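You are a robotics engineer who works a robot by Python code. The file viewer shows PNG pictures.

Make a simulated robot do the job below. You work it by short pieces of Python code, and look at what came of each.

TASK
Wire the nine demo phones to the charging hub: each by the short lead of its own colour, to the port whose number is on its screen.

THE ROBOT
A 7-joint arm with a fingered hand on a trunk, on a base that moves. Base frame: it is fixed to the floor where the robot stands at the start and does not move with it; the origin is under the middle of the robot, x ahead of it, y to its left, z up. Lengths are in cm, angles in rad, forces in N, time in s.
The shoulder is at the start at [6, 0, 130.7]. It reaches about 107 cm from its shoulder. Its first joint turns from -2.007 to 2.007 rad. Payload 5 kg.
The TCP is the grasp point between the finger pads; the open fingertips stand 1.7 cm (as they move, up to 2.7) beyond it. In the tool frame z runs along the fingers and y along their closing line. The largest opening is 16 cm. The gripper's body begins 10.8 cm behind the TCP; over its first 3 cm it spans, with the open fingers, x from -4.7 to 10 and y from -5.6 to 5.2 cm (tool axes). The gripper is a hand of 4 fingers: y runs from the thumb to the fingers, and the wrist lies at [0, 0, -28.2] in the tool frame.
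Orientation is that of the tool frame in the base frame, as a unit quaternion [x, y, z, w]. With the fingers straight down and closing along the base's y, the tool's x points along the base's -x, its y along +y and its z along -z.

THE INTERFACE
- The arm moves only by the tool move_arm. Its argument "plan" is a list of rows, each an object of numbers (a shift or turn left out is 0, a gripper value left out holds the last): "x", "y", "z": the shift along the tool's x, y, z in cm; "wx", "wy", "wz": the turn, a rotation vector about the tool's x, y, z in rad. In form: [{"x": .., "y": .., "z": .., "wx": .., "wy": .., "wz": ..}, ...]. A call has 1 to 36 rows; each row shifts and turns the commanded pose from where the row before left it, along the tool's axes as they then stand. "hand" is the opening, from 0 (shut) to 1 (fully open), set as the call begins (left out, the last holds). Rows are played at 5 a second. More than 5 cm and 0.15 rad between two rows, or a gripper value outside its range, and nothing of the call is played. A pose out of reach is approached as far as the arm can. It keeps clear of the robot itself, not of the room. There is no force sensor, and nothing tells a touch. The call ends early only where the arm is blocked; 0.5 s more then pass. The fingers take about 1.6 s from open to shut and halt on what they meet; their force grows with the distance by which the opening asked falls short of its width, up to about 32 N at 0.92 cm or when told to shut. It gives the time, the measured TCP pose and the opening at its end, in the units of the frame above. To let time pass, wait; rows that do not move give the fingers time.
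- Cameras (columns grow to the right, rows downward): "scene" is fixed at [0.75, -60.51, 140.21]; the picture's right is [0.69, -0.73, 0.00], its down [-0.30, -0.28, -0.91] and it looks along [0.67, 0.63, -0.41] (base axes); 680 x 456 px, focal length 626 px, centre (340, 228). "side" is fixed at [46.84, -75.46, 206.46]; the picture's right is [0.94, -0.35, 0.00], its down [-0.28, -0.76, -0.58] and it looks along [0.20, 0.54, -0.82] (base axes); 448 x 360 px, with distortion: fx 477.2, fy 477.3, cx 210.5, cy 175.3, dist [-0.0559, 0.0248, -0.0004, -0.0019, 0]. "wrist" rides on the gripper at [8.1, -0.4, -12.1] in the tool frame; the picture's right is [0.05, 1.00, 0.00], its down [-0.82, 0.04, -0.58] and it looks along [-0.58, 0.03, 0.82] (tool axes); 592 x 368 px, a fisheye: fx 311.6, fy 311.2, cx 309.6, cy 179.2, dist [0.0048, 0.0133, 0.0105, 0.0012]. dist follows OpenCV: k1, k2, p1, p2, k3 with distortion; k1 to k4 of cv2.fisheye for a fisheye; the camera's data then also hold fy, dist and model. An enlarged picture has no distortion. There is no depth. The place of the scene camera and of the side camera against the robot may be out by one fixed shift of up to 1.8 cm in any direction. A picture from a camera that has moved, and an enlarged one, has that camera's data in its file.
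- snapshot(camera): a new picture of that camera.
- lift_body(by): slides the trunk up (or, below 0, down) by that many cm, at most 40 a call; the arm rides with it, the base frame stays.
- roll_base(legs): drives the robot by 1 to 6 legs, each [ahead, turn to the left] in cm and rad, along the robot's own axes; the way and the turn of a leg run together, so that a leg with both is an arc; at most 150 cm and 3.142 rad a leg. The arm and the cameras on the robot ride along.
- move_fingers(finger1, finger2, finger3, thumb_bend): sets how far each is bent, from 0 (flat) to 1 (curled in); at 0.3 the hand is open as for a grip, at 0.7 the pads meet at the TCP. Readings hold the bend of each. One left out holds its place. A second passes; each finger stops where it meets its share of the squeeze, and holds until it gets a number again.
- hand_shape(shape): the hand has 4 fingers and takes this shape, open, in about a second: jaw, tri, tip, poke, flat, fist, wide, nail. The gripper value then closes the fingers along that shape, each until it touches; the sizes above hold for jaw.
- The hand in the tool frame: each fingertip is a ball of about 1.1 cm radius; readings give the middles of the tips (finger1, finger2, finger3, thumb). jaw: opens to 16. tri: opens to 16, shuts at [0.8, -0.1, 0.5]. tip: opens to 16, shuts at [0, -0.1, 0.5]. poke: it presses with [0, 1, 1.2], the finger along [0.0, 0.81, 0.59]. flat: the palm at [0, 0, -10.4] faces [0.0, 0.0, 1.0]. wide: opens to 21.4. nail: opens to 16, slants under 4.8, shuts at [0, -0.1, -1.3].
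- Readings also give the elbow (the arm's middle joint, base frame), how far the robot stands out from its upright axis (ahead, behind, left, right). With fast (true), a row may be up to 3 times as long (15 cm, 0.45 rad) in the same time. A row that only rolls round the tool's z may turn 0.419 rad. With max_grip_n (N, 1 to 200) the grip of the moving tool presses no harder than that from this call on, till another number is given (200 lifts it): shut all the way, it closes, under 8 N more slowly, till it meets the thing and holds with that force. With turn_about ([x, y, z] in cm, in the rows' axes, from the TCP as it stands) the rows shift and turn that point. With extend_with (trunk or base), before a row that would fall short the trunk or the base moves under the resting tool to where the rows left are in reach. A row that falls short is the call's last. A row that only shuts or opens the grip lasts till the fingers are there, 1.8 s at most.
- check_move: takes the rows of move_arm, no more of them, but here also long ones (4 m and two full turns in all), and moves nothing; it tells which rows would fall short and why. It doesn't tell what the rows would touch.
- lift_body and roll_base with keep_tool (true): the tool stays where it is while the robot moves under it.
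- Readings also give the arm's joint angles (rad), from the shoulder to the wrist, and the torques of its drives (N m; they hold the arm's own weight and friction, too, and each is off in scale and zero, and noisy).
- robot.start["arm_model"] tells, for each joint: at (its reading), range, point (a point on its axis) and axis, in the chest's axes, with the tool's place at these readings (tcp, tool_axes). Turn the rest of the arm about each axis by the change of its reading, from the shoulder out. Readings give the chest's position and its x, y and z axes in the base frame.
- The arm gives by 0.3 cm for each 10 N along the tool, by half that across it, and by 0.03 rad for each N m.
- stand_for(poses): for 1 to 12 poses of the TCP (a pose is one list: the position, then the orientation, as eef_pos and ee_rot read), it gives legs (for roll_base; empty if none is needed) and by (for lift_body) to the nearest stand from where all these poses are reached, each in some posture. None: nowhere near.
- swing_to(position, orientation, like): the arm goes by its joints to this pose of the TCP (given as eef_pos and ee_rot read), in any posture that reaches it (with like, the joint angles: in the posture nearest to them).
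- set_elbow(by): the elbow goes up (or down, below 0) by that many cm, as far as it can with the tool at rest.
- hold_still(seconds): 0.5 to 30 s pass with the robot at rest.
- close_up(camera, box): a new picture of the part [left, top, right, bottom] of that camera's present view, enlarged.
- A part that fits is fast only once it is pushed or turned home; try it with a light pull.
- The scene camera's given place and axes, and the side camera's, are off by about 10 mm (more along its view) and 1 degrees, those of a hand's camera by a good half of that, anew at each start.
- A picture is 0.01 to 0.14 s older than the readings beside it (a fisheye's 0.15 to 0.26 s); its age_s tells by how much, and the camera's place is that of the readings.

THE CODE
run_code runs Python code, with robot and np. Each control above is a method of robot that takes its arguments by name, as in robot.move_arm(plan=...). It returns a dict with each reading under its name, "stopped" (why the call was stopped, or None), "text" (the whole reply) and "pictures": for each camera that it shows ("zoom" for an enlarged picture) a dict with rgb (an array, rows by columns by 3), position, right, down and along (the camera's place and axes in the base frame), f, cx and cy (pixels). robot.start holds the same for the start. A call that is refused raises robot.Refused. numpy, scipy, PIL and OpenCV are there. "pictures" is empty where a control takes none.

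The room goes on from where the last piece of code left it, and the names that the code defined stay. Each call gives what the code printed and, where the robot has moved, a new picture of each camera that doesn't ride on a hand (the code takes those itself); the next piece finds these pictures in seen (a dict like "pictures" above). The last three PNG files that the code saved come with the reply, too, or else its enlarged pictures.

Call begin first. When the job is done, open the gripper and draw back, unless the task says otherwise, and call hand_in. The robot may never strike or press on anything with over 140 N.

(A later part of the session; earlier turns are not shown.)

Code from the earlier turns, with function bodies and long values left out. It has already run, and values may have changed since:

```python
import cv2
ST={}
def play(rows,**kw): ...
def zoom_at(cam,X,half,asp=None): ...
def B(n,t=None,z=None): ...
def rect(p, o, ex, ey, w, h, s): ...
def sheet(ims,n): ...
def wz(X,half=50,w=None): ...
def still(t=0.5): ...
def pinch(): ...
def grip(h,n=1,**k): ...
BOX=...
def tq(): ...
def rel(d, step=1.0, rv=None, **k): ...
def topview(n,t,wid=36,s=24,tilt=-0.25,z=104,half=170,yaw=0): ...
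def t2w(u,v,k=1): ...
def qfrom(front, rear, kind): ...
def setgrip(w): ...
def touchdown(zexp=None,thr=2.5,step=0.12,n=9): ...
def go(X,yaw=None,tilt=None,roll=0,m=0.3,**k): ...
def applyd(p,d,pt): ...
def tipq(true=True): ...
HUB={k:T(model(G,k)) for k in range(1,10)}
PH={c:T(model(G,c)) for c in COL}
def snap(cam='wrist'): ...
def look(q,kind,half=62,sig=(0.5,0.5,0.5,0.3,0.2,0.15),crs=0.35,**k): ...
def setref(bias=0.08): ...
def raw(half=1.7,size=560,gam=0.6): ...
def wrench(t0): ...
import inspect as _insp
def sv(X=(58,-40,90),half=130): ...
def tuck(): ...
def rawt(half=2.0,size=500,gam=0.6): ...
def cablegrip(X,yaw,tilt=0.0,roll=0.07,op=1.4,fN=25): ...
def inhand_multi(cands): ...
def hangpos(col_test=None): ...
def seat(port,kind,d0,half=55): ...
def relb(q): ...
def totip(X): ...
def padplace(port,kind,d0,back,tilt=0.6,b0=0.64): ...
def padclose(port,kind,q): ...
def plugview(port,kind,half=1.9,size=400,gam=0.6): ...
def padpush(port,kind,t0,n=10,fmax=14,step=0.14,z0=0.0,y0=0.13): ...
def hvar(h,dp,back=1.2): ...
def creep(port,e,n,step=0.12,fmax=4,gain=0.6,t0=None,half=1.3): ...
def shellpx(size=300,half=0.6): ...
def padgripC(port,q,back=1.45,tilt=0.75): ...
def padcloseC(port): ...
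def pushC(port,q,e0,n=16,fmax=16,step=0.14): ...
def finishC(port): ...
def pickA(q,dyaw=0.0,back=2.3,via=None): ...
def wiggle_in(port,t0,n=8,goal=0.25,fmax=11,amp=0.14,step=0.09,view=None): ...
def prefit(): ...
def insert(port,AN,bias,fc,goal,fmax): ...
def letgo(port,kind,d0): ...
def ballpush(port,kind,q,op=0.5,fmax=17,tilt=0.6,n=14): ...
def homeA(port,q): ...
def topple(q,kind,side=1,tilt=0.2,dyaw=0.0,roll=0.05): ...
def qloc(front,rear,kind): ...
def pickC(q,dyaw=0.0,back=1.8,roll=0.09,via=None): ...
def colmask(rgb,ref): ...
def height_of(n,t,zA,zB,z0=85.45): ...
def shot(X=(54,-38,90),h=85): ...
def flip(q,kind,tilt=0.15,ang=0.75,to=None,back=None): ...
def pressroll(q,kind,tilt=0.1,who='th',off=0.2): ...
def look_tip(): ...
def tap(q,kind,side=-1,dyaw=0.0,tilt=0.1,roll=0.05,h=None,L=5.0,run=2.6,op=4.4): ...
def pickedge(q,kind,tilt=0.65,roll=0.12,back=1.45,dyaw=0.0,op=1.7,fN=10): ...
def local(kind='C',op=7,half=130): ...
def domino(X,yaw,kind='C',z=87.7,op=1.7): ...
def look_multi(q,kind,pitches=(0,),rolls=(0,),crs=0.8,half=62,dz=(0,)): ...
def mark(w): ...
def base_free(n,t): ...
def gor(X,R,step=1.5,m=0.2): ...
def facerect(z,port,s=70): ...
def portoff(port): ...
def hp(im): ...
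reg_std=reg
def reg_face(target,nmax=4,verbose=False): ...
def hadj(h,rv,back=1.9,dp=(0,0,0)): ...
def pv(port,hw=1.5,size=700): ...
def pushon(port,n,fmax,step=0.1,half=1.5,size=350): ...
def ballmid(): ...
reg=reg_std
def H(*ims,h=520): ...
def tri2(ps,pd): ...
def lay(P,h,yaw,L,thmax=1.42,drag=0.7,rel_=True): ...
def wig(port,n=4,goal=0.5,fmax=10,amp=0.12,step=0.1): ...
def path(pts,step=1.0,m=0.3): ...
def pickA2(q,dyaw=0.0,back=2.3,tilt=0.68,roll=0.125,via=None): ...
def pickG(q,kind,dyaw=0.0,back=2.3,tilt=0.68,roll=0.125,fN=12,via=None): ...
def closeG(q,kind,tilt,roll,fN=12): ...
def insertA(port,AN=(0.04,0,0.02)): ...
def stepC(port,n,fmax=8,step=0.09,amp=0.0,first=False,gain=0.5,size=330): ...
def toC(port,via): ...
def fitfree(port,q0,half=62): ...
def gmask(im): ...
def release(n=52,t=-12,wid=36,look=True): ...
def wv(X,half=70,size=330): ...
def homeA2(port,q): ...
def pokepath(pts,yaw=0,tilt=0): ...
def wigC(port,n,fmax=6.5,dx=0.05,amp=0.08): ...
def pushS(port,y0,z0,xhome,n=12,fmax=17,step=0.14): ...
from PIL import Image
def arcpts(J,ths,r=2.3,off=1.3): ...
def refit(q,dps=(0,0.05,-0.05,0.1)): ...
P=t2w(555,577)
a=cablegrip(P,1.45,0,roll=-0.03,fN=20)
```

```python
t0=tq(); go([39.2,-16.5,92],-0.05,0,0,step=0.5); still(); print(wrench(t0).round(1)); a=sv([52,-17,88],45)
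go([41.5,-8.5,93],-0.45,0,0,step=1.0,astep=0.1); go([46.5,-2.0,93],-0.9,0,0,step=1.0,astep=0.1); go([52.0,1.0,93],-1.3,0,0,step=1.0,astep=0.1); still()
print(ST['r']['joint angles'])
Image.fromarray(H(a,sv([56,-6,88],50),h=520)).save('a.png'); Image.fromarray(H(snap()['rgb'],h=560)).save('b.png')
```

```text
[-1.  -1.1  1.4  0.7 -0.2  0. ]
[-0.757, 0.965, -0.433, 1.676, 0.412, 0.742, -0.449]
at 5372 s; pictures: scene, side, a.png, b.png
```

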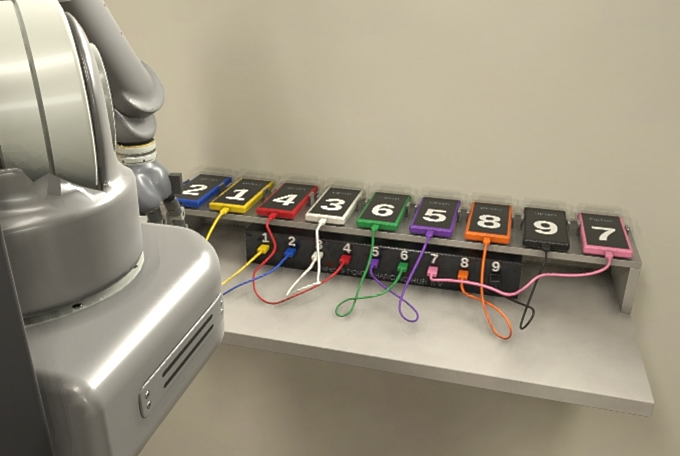

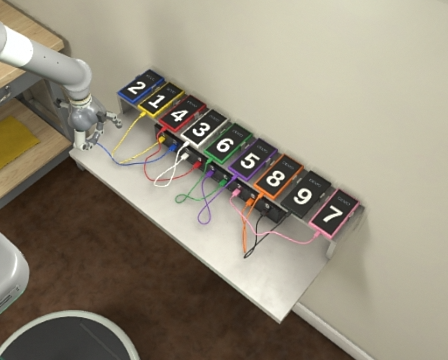

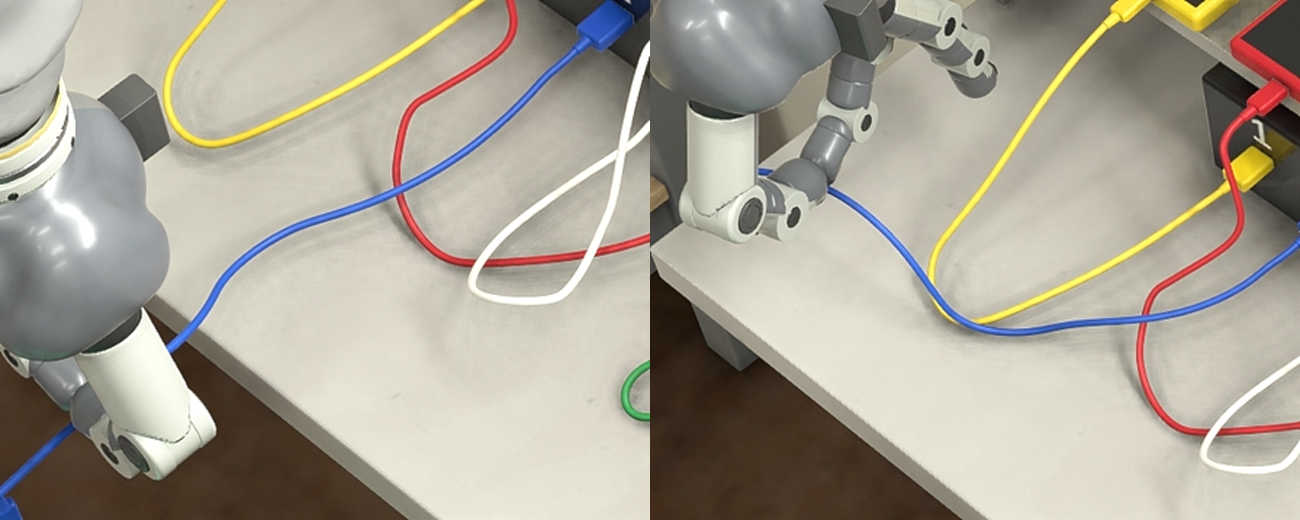

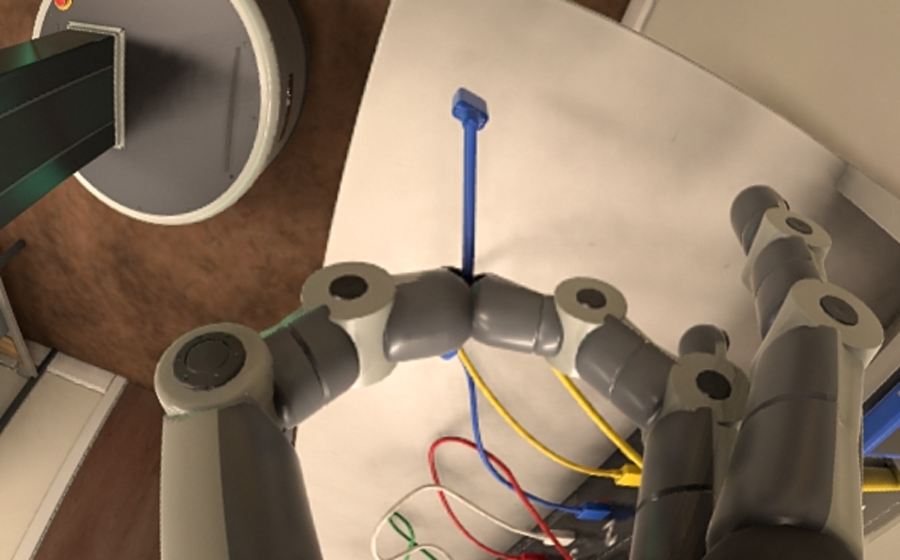

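```python
go([56.0,2.6,93],-1.4,0,0,step=0.7); still(); a=sv([56,-6,88],50)
go([54.0,1.8,92],-1.35,0,0,step=0.7); still()
Image.fromarray(H(a,wv([53,6,88],45,520),h=520)).save('a.png')
```

```text
Traceback (most recent call last):
  File "code496", line 1, in <module>
    go([56.0,2.6,93],-1.4,0,0,step=0.7); still(); a=sv([56,-6,88],50)
    ~~^^^^^^^^^^^^^^^^^^^^^^^^^^^^^^^^^
  File "code44", line 9, in go
    if m is not None: safe(X,yaw,tilt,roll,m)
                      ~~~~^^^^^^^^^^^^^^^^^^^
  File "code147", line 15, in safe
    if c: raise RuntimeError('path blocked %s at %.1f'%(c,s))
          ^^^^^^^^^^^^^^^^^^^^^^^^^^^^^^^^^^^^^^^^^^^^^^^^^^^
RuntimeError: path blocked [('f3', 'shelf', 0.25)] at 0.9
at 5372 s; pictures: none, as the robot has not moved
```

```python
go([54.3,2.8,92.5],-1.35,0,0,step=0.7); still(); a=sv([56,-6,88],50)
go([54.0,1.8,91.8],-1.35,0,0,step=0.7); still()
Image.fromarray(H(a,wv([53,6,88],45,520),h=520)).save('a.png')
```

```text
at 5376 s; pictures: scene, side, a.png
```

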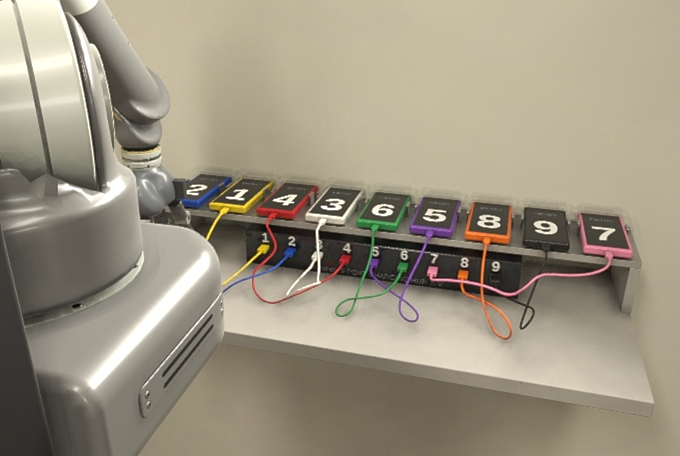

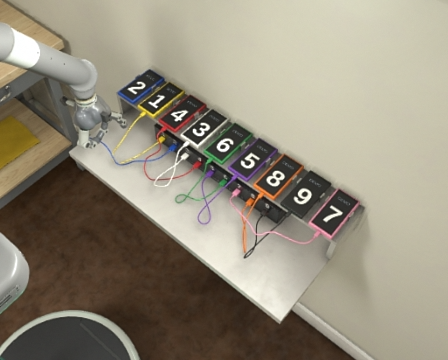

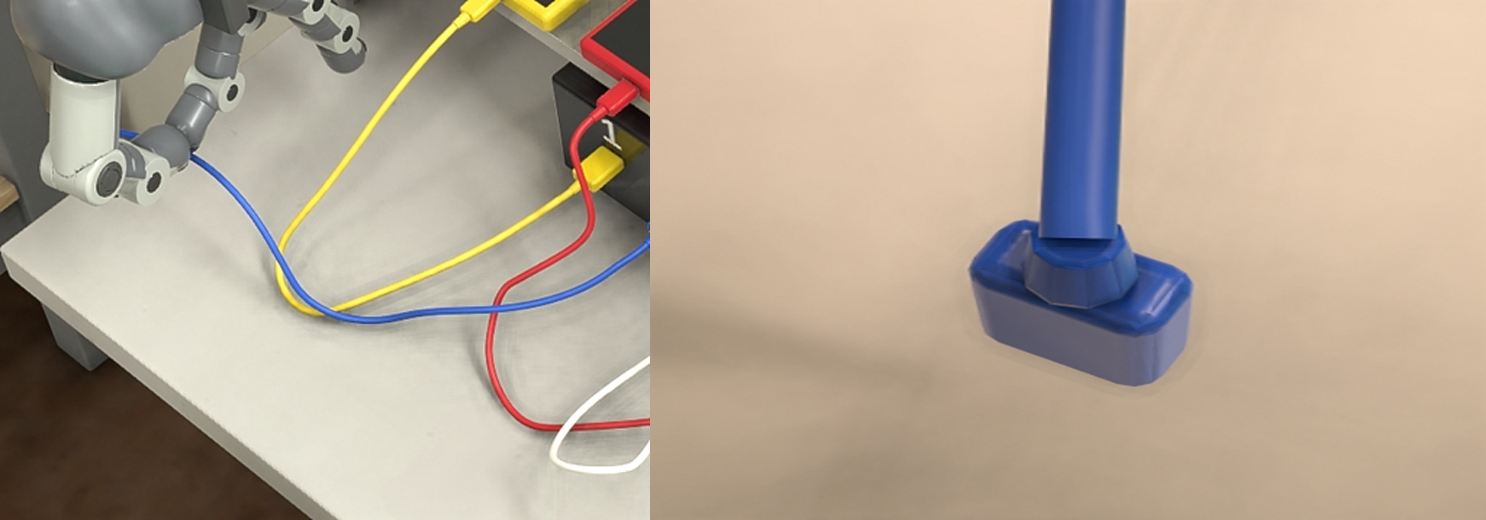

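```python
S=np.array([54.2,2.6]); d=np.array([-0.11,-0.99])
go([*S,91.5],-1.32,0,0.03,step=0.6); ims=[]
for bk,z in ((0,90.2),(1.0,89.7),(2.0,89.0),(2.8,88.1),(3.3,87.3)):
    go([*(S+d*bk),z],-1.32,0,0.05,step=0.35); still(); ims.append(wv([53,5.5,86],75,340))
Image.fromarray(sheet(ims,3)).save('a.png')
```

```text
at 5385 s; pictures: scene, side, a.png
```

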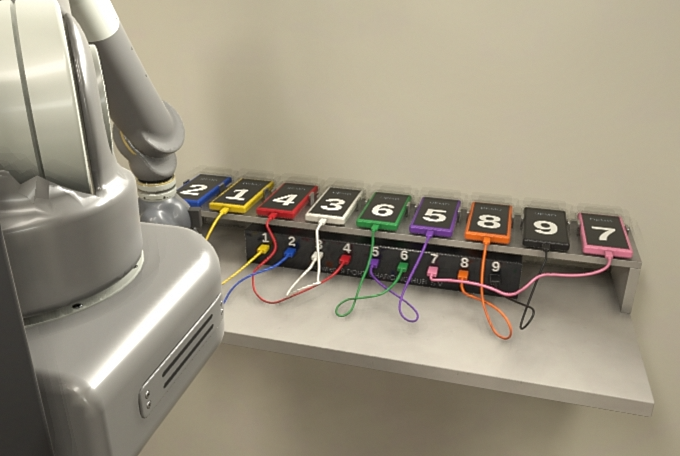

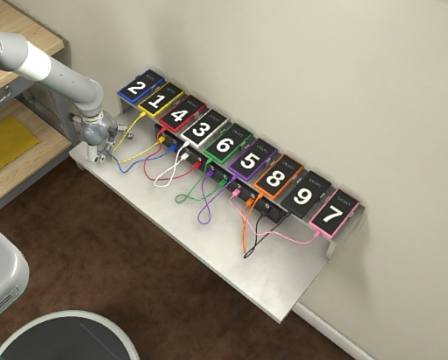

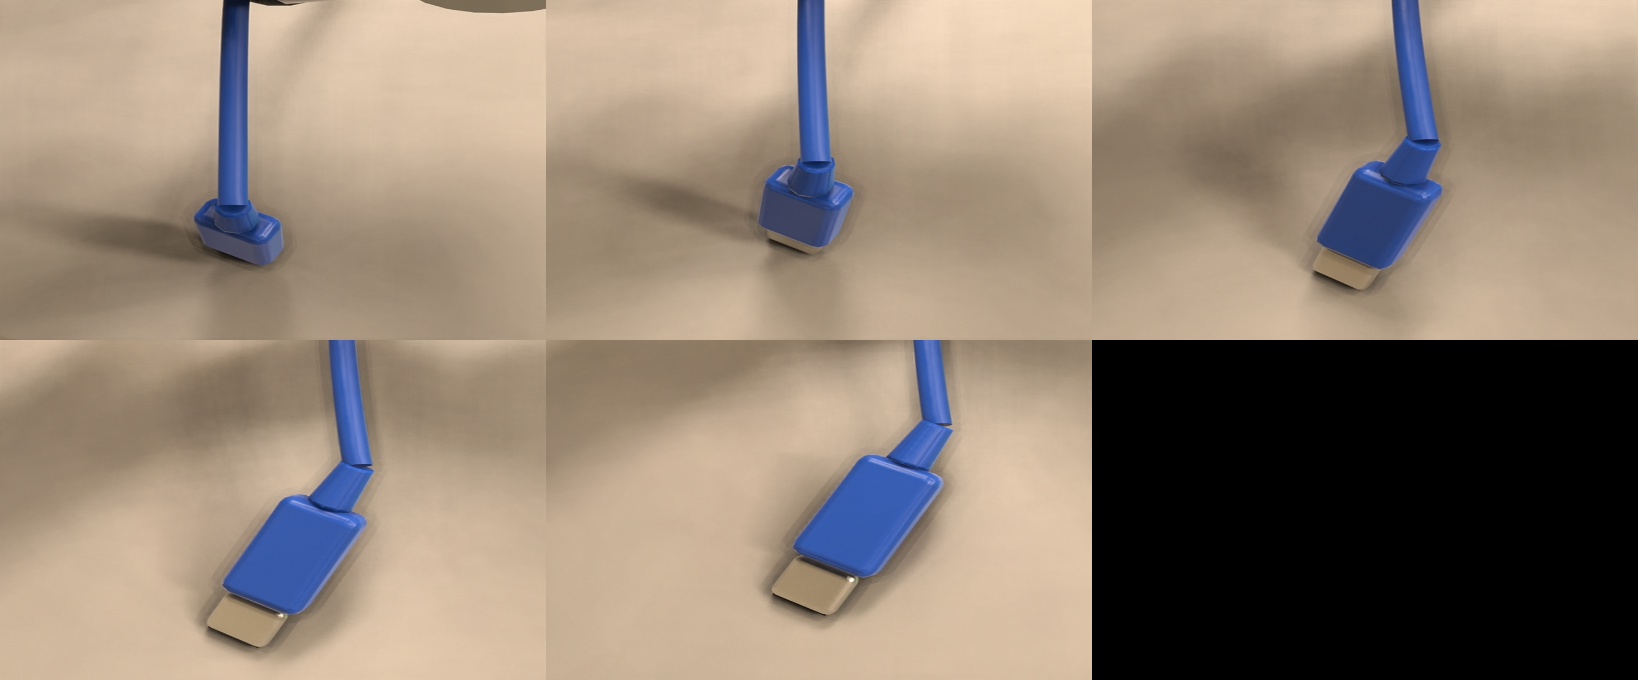

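```python
X=pinch(); go([X[0]+1.5,X[1]-0.1,86.8],-1.32,0,0.06,step=0.3); still(); a=wv([54,5.0,86],75,340)
grip(0.0,max_grip_n=3); still(0.5); grip(1.2/16,max_grip_n=200); still(0.8); b=wv([53,4.0,86],130,340)
rel([-0.5,0.5,3],1); rel([-1,1,6],2); go([50,0,102],-1.32,0,0,step=2.5); go([52,-6,106],0,0,0,step=2.5); setgrip(14); im=topview(52,-6,36,28,z=108,half=190); ST['yaw']=0
Image.fromarray(H(a,b,h=340)).save('b.png'); Image.fromarray(im).save('a.png')
```

```text
at 5400 s; pictures: scene, side, b.png, a.png
```

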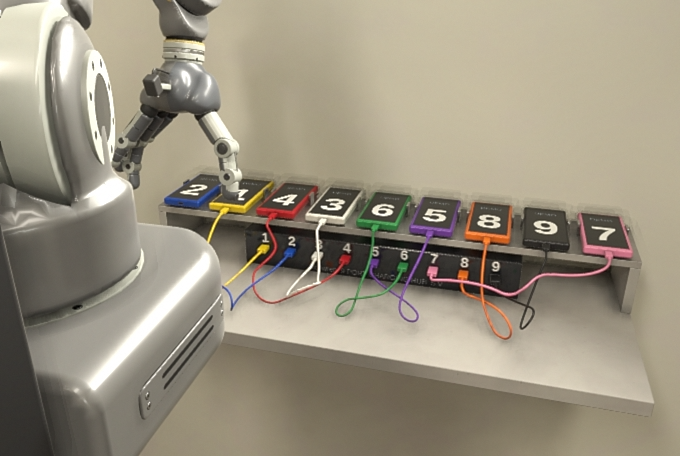

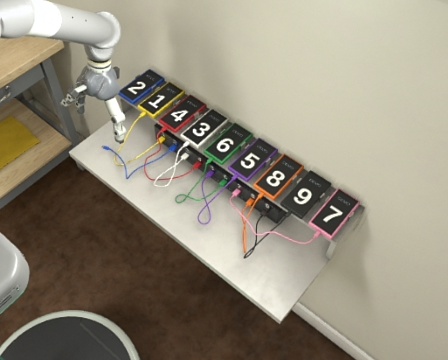

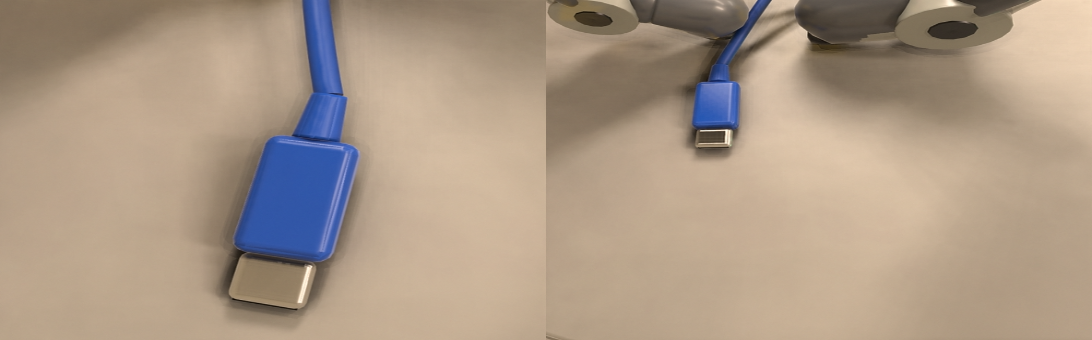

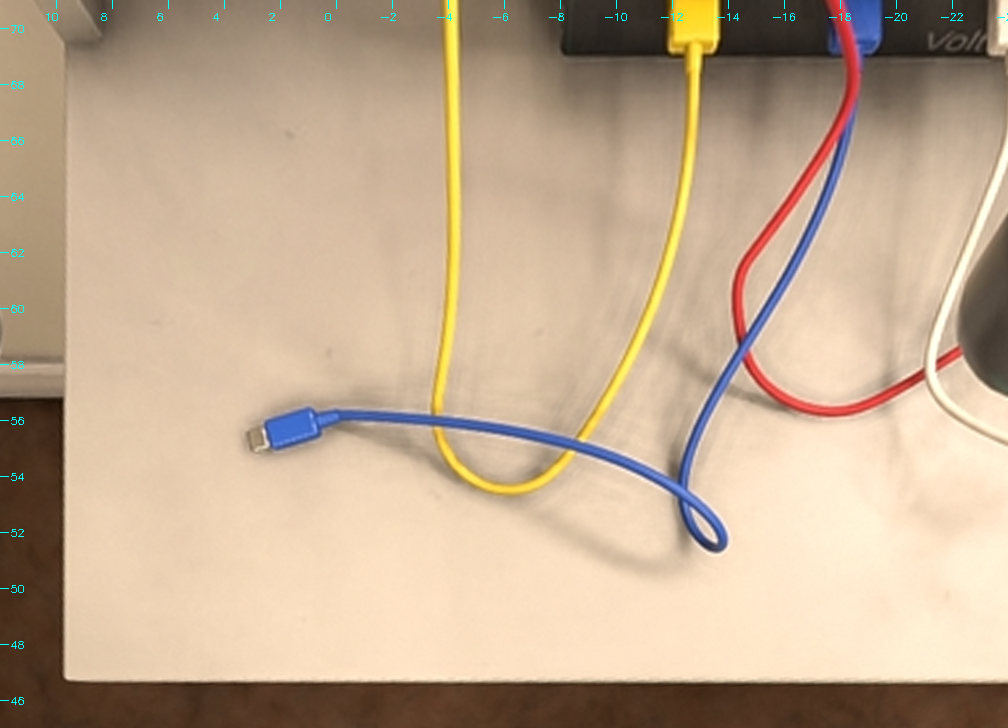

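```python
q=qfrom((249,442),(317,421),'C'); print(q)
s0=sv([54,-6,88],32)
setgrip(1.9); go([54,1,100],0.9,0.15,0.08,step=2.5); go([55.5,1,98],1.5,0.3,0.08,step=2.5); print(ST['r']['joint angles'])
try:
    go([55.8,1,97],1.75,0.45,0.065,step=2.5); print(ST['r']['joint angles'])
except RuntimeError as ex: print(ex)
still(); Image.fromarray(H(s0,wv([55.7,1.2,85.5],40,520),h=520)).save('a.png')
```

```text
[55.423  2.433 85.39   1.87  -0.03   0.   ]
[0.112, 0.934, 0.52, 1.655, -0.361, 0.7, -2.848]
[0.377, 1.18, 0.871, 1.569, -0.74, 0.88, -3.012]
at 5409 s; pictures: scene, side, a.png
```

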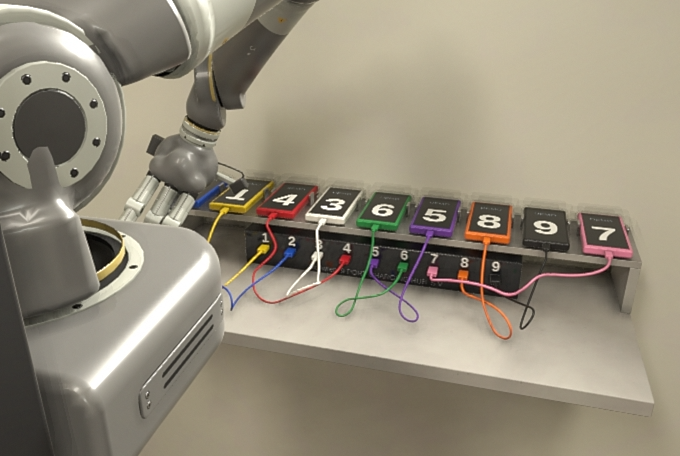

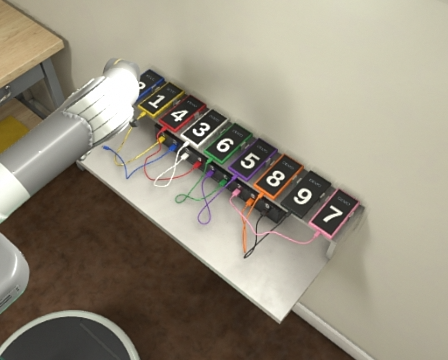

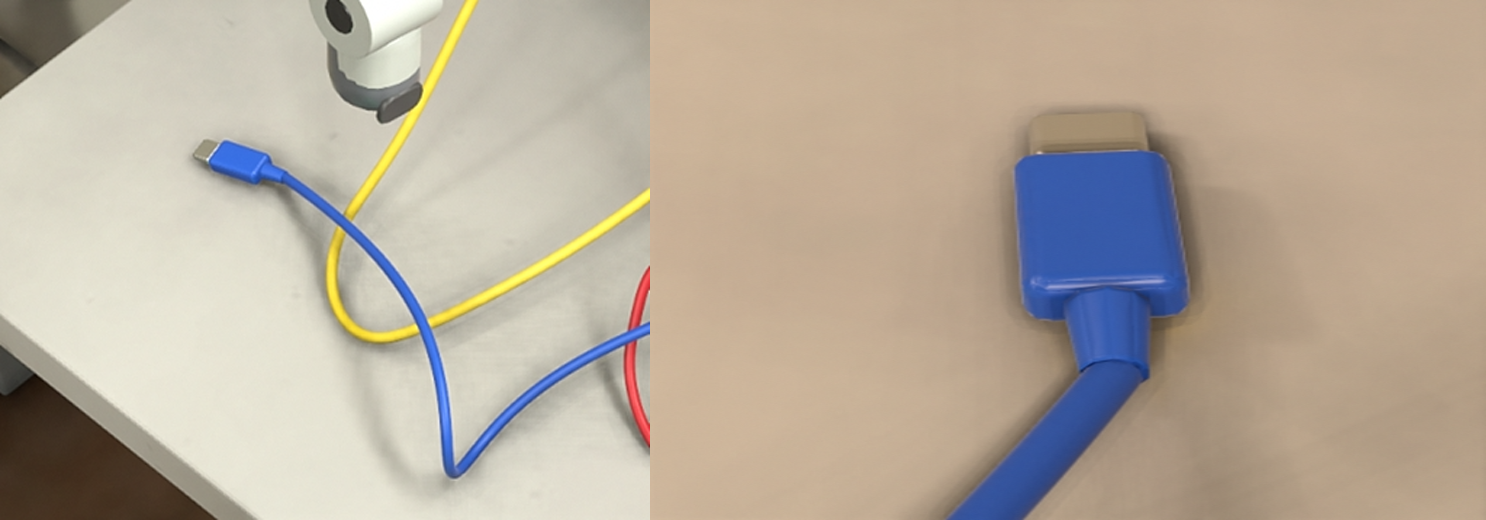

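```python
go([55.5,1,98],1.5,0.3,0.08,step=2.5)
q,ims=pickG(q,'C',-0.33,1.85,0.45,0.065,via=[55.7,0.8,96])
print(q, ST['r']['joint angles'])
Image.fromarray(H(*ims,raw(half=2.5,size=400),h=420)).save('a.png')
```

```text
plug [55.52  2.43 85.28  1.83 -0.09 -0.03] fit 58/70 balls [-1.57  2.07  4.  ] [-2.79 -2.06  3.6 ]
[]
plug [55.71  2.45 85.26  1.83 -0.09 -0.02] fit 56/59 balls [-1.52  2.21  2.04] [-2.95 -1.87  1.72]
plug [55.63  2.5  85.38  1.84 -0.09 -0.02] fit 57/59 balls [-1.39  1.92  2.  ] [-2.84 -2.15  1.68]
touch [56.258  0.852 86.227] [0.972 1.345 4.074]
plug [55.55  2.51 85.2   1.83 -0.1  -0.02] fit 53/57 balls [-1.31  1.81  1.06] [-2.82 -2.32  0.89]
err [-0.21  0.04  0.  ]
[55.547  2.51  85.204  1.834 -0.101 -0.016] [0.351, 1.33, 0.773, 1.573, -0.819, 0.569, -2.653]
at 5425 s; pictures: scene, side, a.png
```

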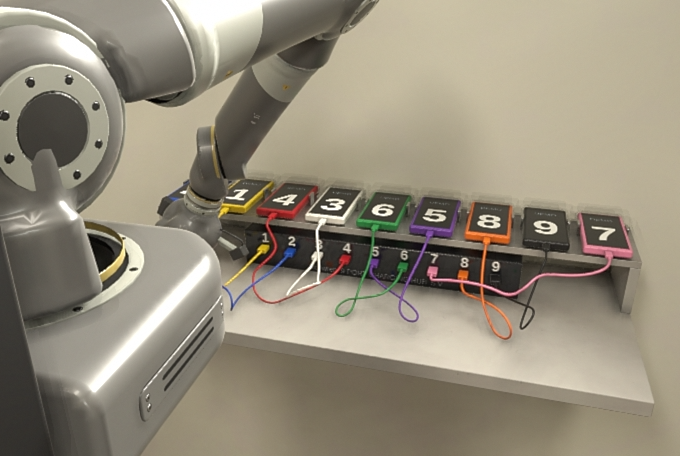

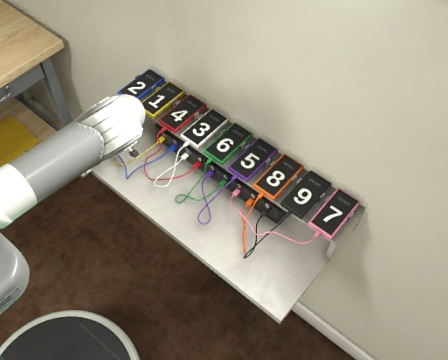

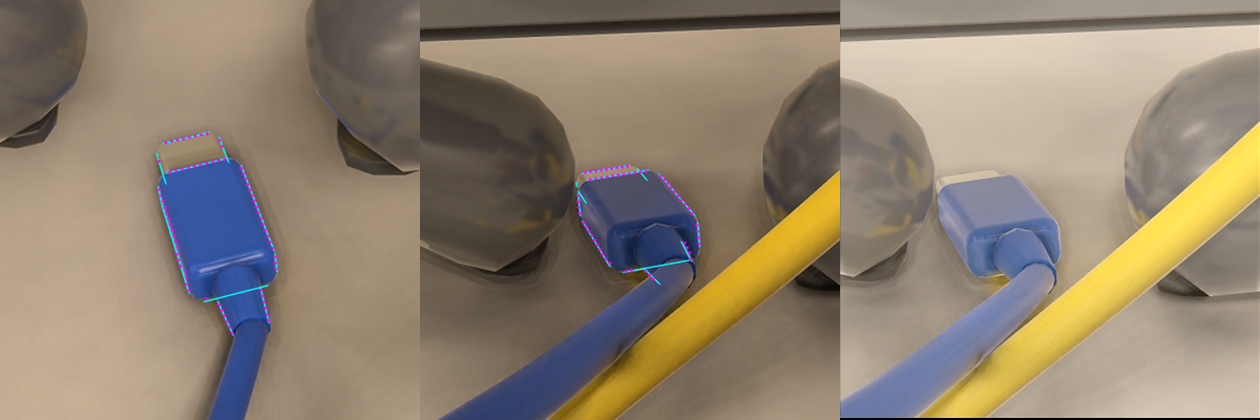

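```python
rel([0,0,0.3]); rel([-0.2,0.12,0]); still(); touchdown()
q1,o=look(q,'C',sig=(0.2,0.2,0.08,0.03,0.02,0.02),crs=0.2); ST['b0']=o['b']
a=closeG(q1,'C',0.45,0.065,fN=12)
Image.fromarray(H(o['im'],a,raw(half=2.5,size=400),h=420)).save('a.png')
```

```text
touch [56.048  0.92  86.346] [0.248 0.001 3.625]
plug [55.58  2.55 85.22  1.84 -0.1  -0.01] fit 54/57 balls [-1.26  1.96  1.15] [-2.73 -2.23  0.93]
nail 0.23 [0.26, 0.74, 0.27, 0.59] [[3.03, 9.6, 0.41], [-0.01, 1.01, -1.06], [-2.97, 9.47, 0.38], [-0.09, -1.56, -1.41]]
in hand: tilt 0.376 yaw 0.003 roll -0.045 pos [-1.26  -0.293  0.489] fit 22 20 0.0032 balls [-1.73  1.26  1.04] [-1.79 -1.32  1.28]
at 5432 s; pictures: scene, side, a.png
```

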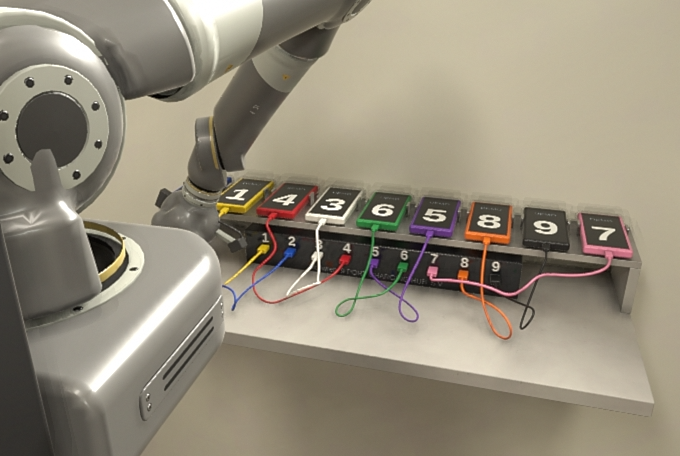

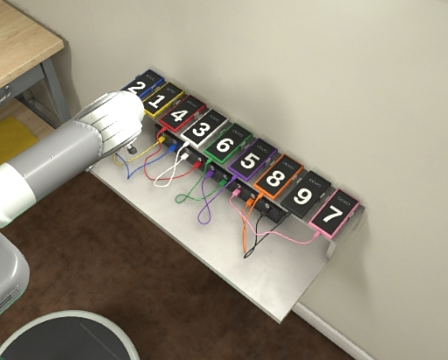

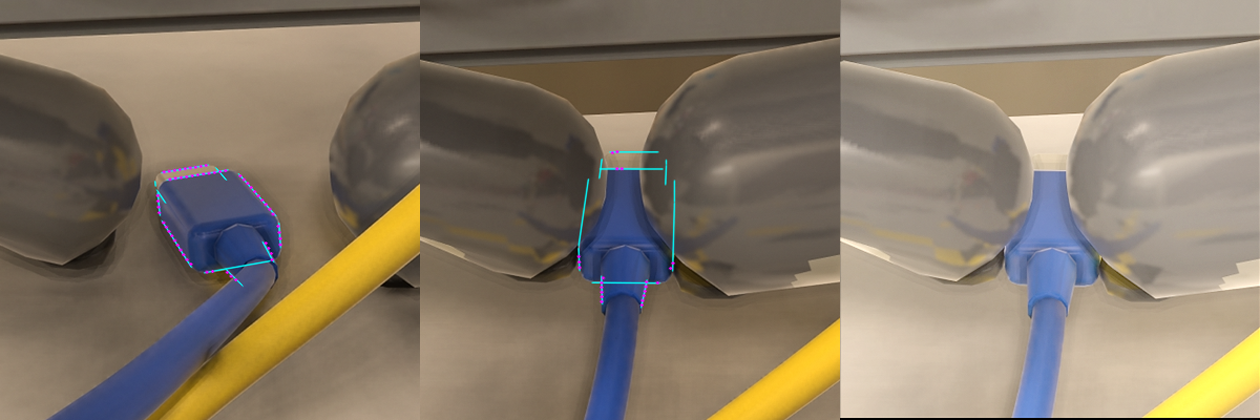

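```python
port=PH['blue'].copy(); print(port)
play([{}],max_grip_n=15)
go([55.5,1.5,93],1.45,0.45,0.05,step=1.0,m=None); go([56,3,96.5],1.0,0.45,0.05,step=1.0,astep=0.07); go([58,4,96.8],0.5,0.45,0.05,step=1.0,astep=0.07); go(port+[-8.5,0,1.2],0,0.45,0.05,step=1.0,astep=0.07); still()
print(ST['r']['joint angles'])
Image.fromarray(H(sv([58,-6,90],45),raw(half=2.5,size=400),h=520)).save('a.png'); Image.fromarray(H(snap()['rgb'][::-1,::-1],h=500)).save('b.png')
```

```text
[69.225  4.603 95.66 ]
[-0.71, 0.883, -0.278, 1.745, -0.012, 0.145, -1.019]
at 5441 s; pictures: scene, side, a.png, b.png
```

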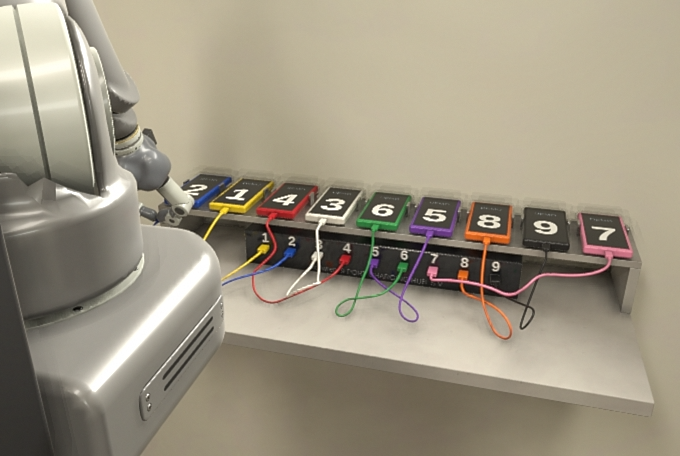

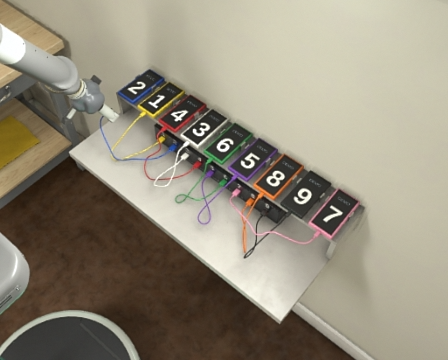

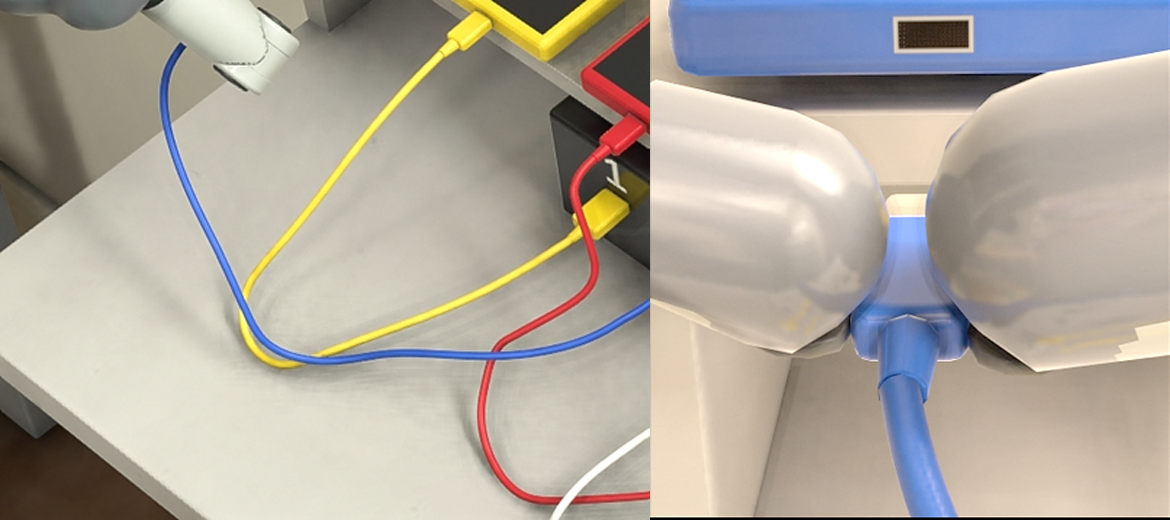

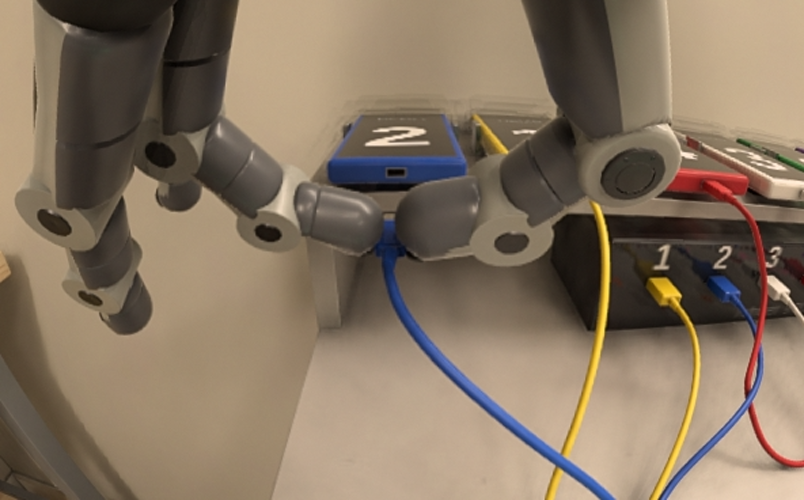

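```python
import types
fs=[(int(f.__code__.co_filename[4:]),n) for n,f in list(globals().items()) if isinstance(f,types.FunctionType) and f.__code__.co_filename.startswith('code') and f.__code__.co_filename[4:].isdigit()]
print(sorted(fs))
im=toC(port,[])
Image.fromarray(im).save('a.png'); Image.fromarray(sv([60,-5,91],45)).save('b.png')
```

```text
[(1, 'save'), (2, 'onz'), (2, 'proj'), (2, 'ray'), (3, 'goto'), (3, 'play'), (3, 'rows_to'), (3, 'upd'), (4, 'frame'), (4, 'zoom_at'), (6, 'B'), (6, 'T'), (6, 'Wm'), (6, 'ori'), (6, 'zbox'), (7, 'rect'), (11, 'collect'), (11, 'findport'), (11, 'ring'), (11, 'sheet'), (11, 'subpix'), (12, 'corr'), (12, 'model'), (13, 'front'), (13, 'grid'), (13, 'still'), (13, 'top'), (13, 'wz'), (15, 'fing'), (15, 'pf'), (17, 'gop'), (17, 'info'), (17, 'pinch'), (17, 'up180'), (17, 'ypr'), (19, 'Rp'), (19, '_fe'), (19, '_geom'), (19, '_hid'), (19, '_sil'), (19, 'boxes'), (19, 'draw'), (19, 'plugpts'), (19, 'shiftcam'), (20, 'edge_res'), (20, 'fit_dims'), (22, 'fitplug'), (22, 'gpt'), (22, 'nudge'), (22, 'settle'), (23, 'down'), (26, 'grip'), (33, '_cl0'), (33, '_hs0'), (33, 'chain'), (33, 'force'), (33, 'jac'), (33, 'tq'), (34, 'rel'), (36, 'topview'), (37, 'gotoy'), (37, 'hover'), (37, 'qfrom'), (37, 'setgrip'), (37, 't2w'), (38, 'edge_geom'), (38, 'find_edges'), (38, 'hidden'), (38, 'q2tool'), (38, 'sil_edges'), (38, 'tool2q'), (38, 'touchdown'), (39, 'f'), (39, 'handpose'), (39, 'hrel'), (44, 'go'), (47, 'base_to'), (47, 'basepos'), (48, 'pick'), (61, 'fk'), (61, 'iks'), (61, 'showik'), (62, 'swing'), (66, 'uncorr'), (67, 'balls'), (68, 'allports'), (68, 'applyd'), (68, 'tipq'), (68, 'visible'), (69, 'aim'), (69, 'moveto_true'), (70, 'coarse'), (70, 'portview'), (72, 'camchk'), (74, 'inhand'), (74, 'res2'), (74, 'snap'), (76, 'dfeat'), (76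, 'finddigit'), (76, 'fn'), (76, 'reg'), (76, 'reg_std'), (78, 'axial'), (81, 'look'), (81, 'pinch_err'), (82, 'flatten'), (82, 'meas'), (82, 'setref'), (82, 'track'), (84, 'regrasp'), (86, 'raw'), (87, 'approach'), (88, 'turn_tip'), (88, 'wrench'), (90, 'unload'), (91, 'to_true'), (91, 'tpinch'), (92, 'inspect'), (93, 'pushhome'), (95, 'sweep'), (107, 'rough'), (108, 'putdown'), (115, 'grasp'), (115, 'okfit'), (124, 'padgrip'), (128, 'addplug'), (129, 'sv'), (131, 'W2'), (131, 'tri'), (139, 'layarc'), (145, 'shape'), (146, 'onplane'), (147, '_hs1'), (147, 'clear'), (147, 'csh'), (147, 'safe'), (147, 'seat2'), (148, 'tuck'), (149, 'handballs'), (149, 'handsph'), (149, 'rawt'), (152, 'cablegrip'), (158, 'inhand_multi'), (164, 'hangpos'), (169, 'padplace'), (169, 'relb'), (169, 'seat'), (169, 'totip'), (170, 'padclose'), (171, 'plugview'), (174, 'padpush'), (180, 'hvar'), (181, 'creep'), (182, 'shellpx'), (185, 'padgripC'), (186, 'padcloseC'), (186, 'pushC'), (187, 'finishC'), (191, 'pickA'), (192, 'insert'), (192, 'prefit'), (192, 'wiggle_in'), (193, 'letgo'), (194, 'ballpush'), (194, 'homeA'), (196, 'topple'), (197, 'qloc'), (198, 'pickC'), (200, 'colmask'), (200, 'height_of'), (202, 'shot'), (204, 'flip'), (206, 'pressroll'), (209, 'look_tip'), (219, 'tap'), (224, 'pickedge'), (239, 'domino'), (239, 'local'), (241, 'look_multi'), (245, 'mark'), (246, 'base_free'), (249, 'facerect'), (249, 'gor'), (250, 'portoff'), (251, 'hp'), (251, 'reg_face'), (253, 'hadj'), (256, 'pv'), (258, 'pushon'), (260, 'ballmid'), (266, 'H'), (269, 'tri2'), (270, 'lay'), (275, 'wig'), (285, 'path'), (293, 'pickA2'), (297, 'closeG'), (297, 'pickG'), (301, 'insertA'), (310, 'stepC'), (314, 'toC'), (331, 'fitfree'), (350, 'gmask'), (372, 'release'), (378, 'wv'), (434, 'homeA2'), (440, 'pokepath'),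 (445, 'wigC'), (450, 'pushS'), (472, 'arcpts'), (485, 'refit')]
[-0.688, 0.888, -0.269, 1.721, -0.023, 0.161, -1.031]
fingers 13.01 [0.0, 0.74, 0.01, 0.86] [[2.99, 12.66, -1.6], [-0.01, 1.01, -1.06], [-3.06, 12.51, -1.5], [-0.09, -1.56, -1.41]]
in hand: tilt 0.353 yaw 0.002 roll -0.049 pos [-1.228 -0.271  0.518] fit 23 21 0.0056 balls [-1.69  1.23  1.12] [-1.74 -1.35  1.35]
[-0.002  0.353  0.049] []
tip [-2.08  0.04  0.16] ang [-0.01 -0.01  0.  ] | out 1.33 tilt 0.353 fit 0/0 reg 2 0.001
hand [-0.002  0.353  0.049] []
tip [-0.9   0.14  0.04] ang [ 0. -0. -0.] | out 1.33 tilt 0.353 fit 0/0 reg 1 0.000
tip [-0.29 -0.1  -0.15] ang [ 0. -0. -0.] | out 1.33 tilt 0.353 fit 0/0 reg 1 0.000
[-0.541, 0.969, -0.161, 1.47, -0.101, 0.438, -1.185]
at 5448 s; pictures: scene, side, a.png, b.png
```

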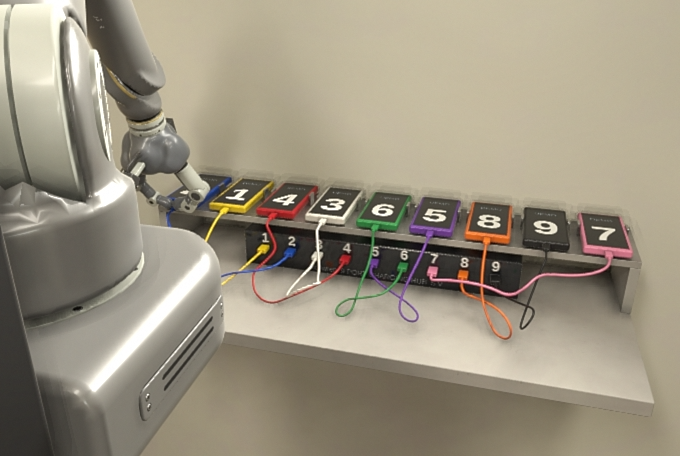

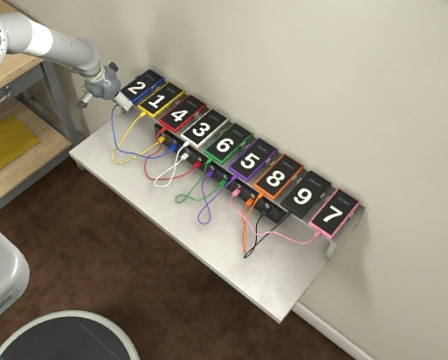

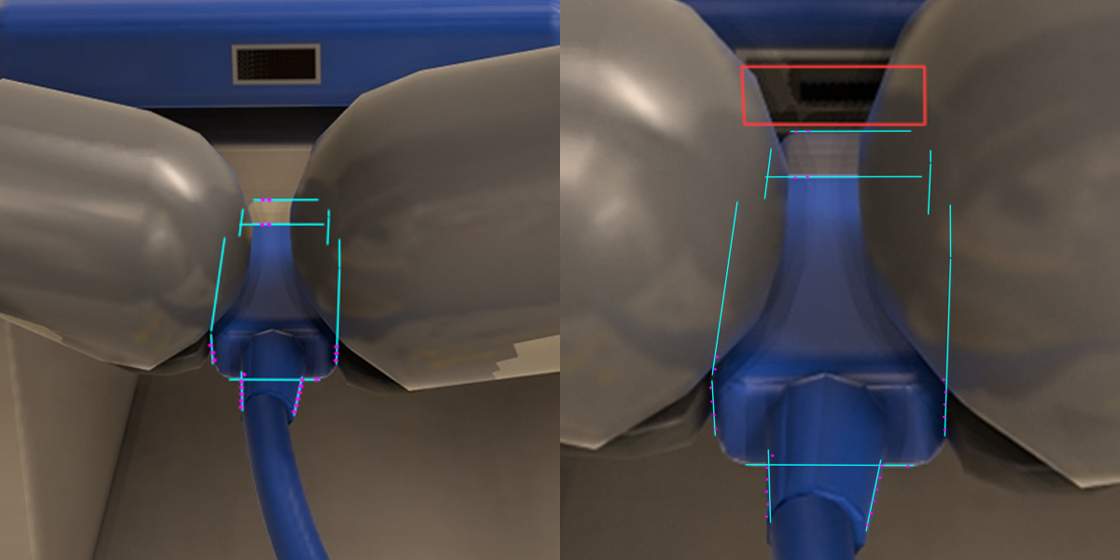

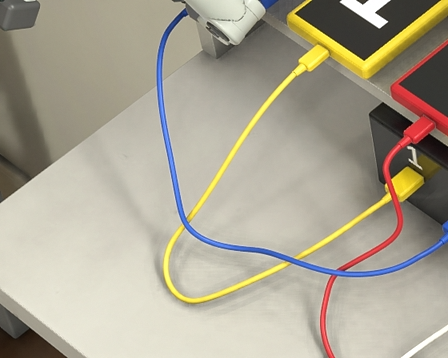

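```python
Image.fromarray(H(snap()['rgb'][::-1,::-1],h=600)).save('a.png')
```

```text
at 5448 s; pictures: a.png
```

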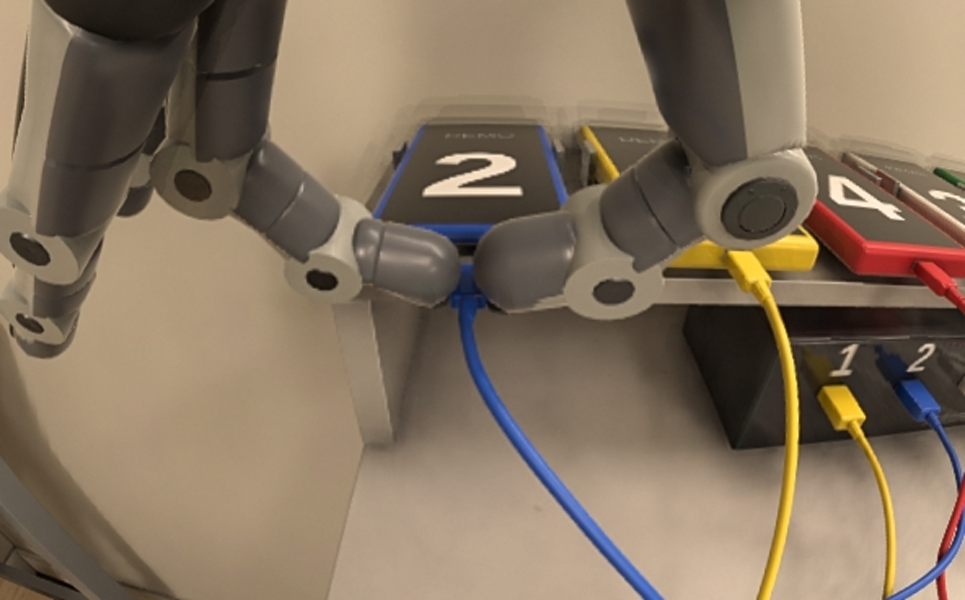

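```python
rel([-2.8,0.1,-0.2],0.7); still(); reg(port,verbose=True); d0=ST['d'].copy()
w=snap(); CD=np.array([73.0,4.6,96.2]); z=applyd(wz(CD,70,w),d0,ST['p'])
g=rect(z,CD,[0,-1,0],[-1,0,0],9,10,50)
print(BOX['phones'])
Image.fromarray(H(g,pv(port,hw=2.2,size=500),h=500)).save('a.png')
```

```text
reg ['blue', ('d', 1), ('d', 2)] d [-0.136  0.029  0.014] [0.009 0.012 0.17 ] rms 0.0026609609936054756
([np.float64(69.22357822889634), np.float64(-74.22876518199682), np.float64(95.00341787422748)], [np.float64(84.00357822889634), np.float64(8.37123481800318), np.float64(96.40341787422749)])
at 5450 s; pictures: scene, side, a.png
```

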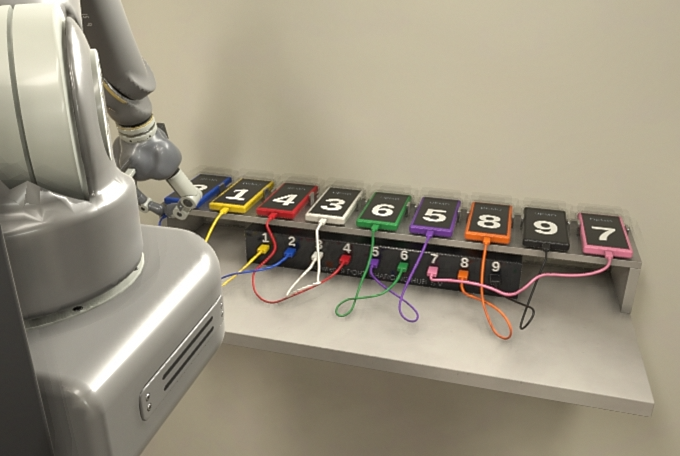

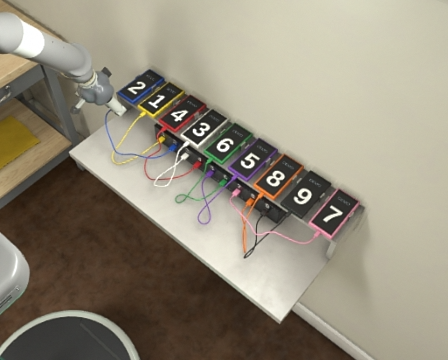

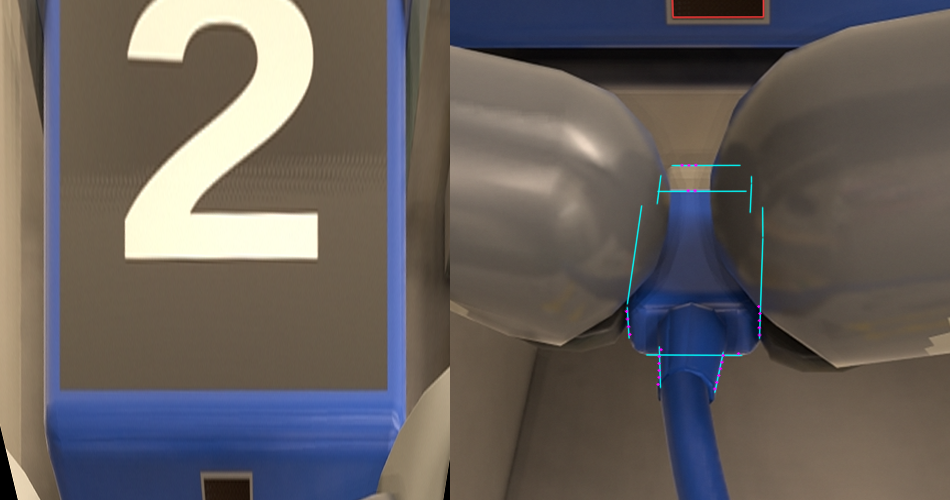

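```python
CD=np.array([73.4,4.6,96.35]); reg(port); d0=ST['d'].copy(); w=snap(); z=applyd(wz(CD,50,w),d0,ST['p'])
def gr(im): return cv2.GaussianBlur(im.astype(np.float32).mean(2),(0,0),1.0)
TP2=gr(rect(z,CD,[0,-1,0],[-1,0,0],4.8,3.0,50))
src=_insp.getsource(reg_std).replace('def reg(','def reg2(').replace("    pt=ST['p']\n","""    z=wz(CD,50,w); g=gr(rect(z,CD,[0,-1,0],[-1,0,0],5.8,5.0,50)); x,y,v=subpix(cv2.matchTemplate(g,TP2,cv2.TM_CCOEFF_NORMED))
    Y=CD+np.array([-(y/50-1.0),-(x/50-0.5),0])
    if v>0.85: obs.append((z,CD,proj(z,B(Y))[0],'scr',Y-CD))
    pt=ST['p']
""")
exec(src); reg=reg2
for dx in (0,0.8,0.8):
    rel([dx,0,0]); still(); reg(port,verbose=True); print((tipq()[0]-port).round(2))
setref(0.08); a=pv(port,hw=1.6,size=520)
Image.fromarray(a).save('a.png')
```

```text
reg ['blue', ('d', 1), ('d', 2), 'scr'] d [-0.113  0.019 -0.003] [-0.015  0.034  0.125] rms 0.002426357382458373
[-3.13 -0.03 -0.33]
reg ['blue', ('d', 1), ('d', 2), 'scr'] d [-0.175 -0.035 -0.038] [-0.02  -0.095 -0.143] rms 0.0026340316968923153
[-2.37 -0.14 -0.36]
reg ['blue', ('d', 1), ('d', 2), 'scr'] d [-0.08   0.113 -0.044] [-0.009 -0.186  0.078] rms 0.004079976696401613
[-1.59 -0.05 -0.36]
at 5453 s; pictures: scene, side, a.png
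```

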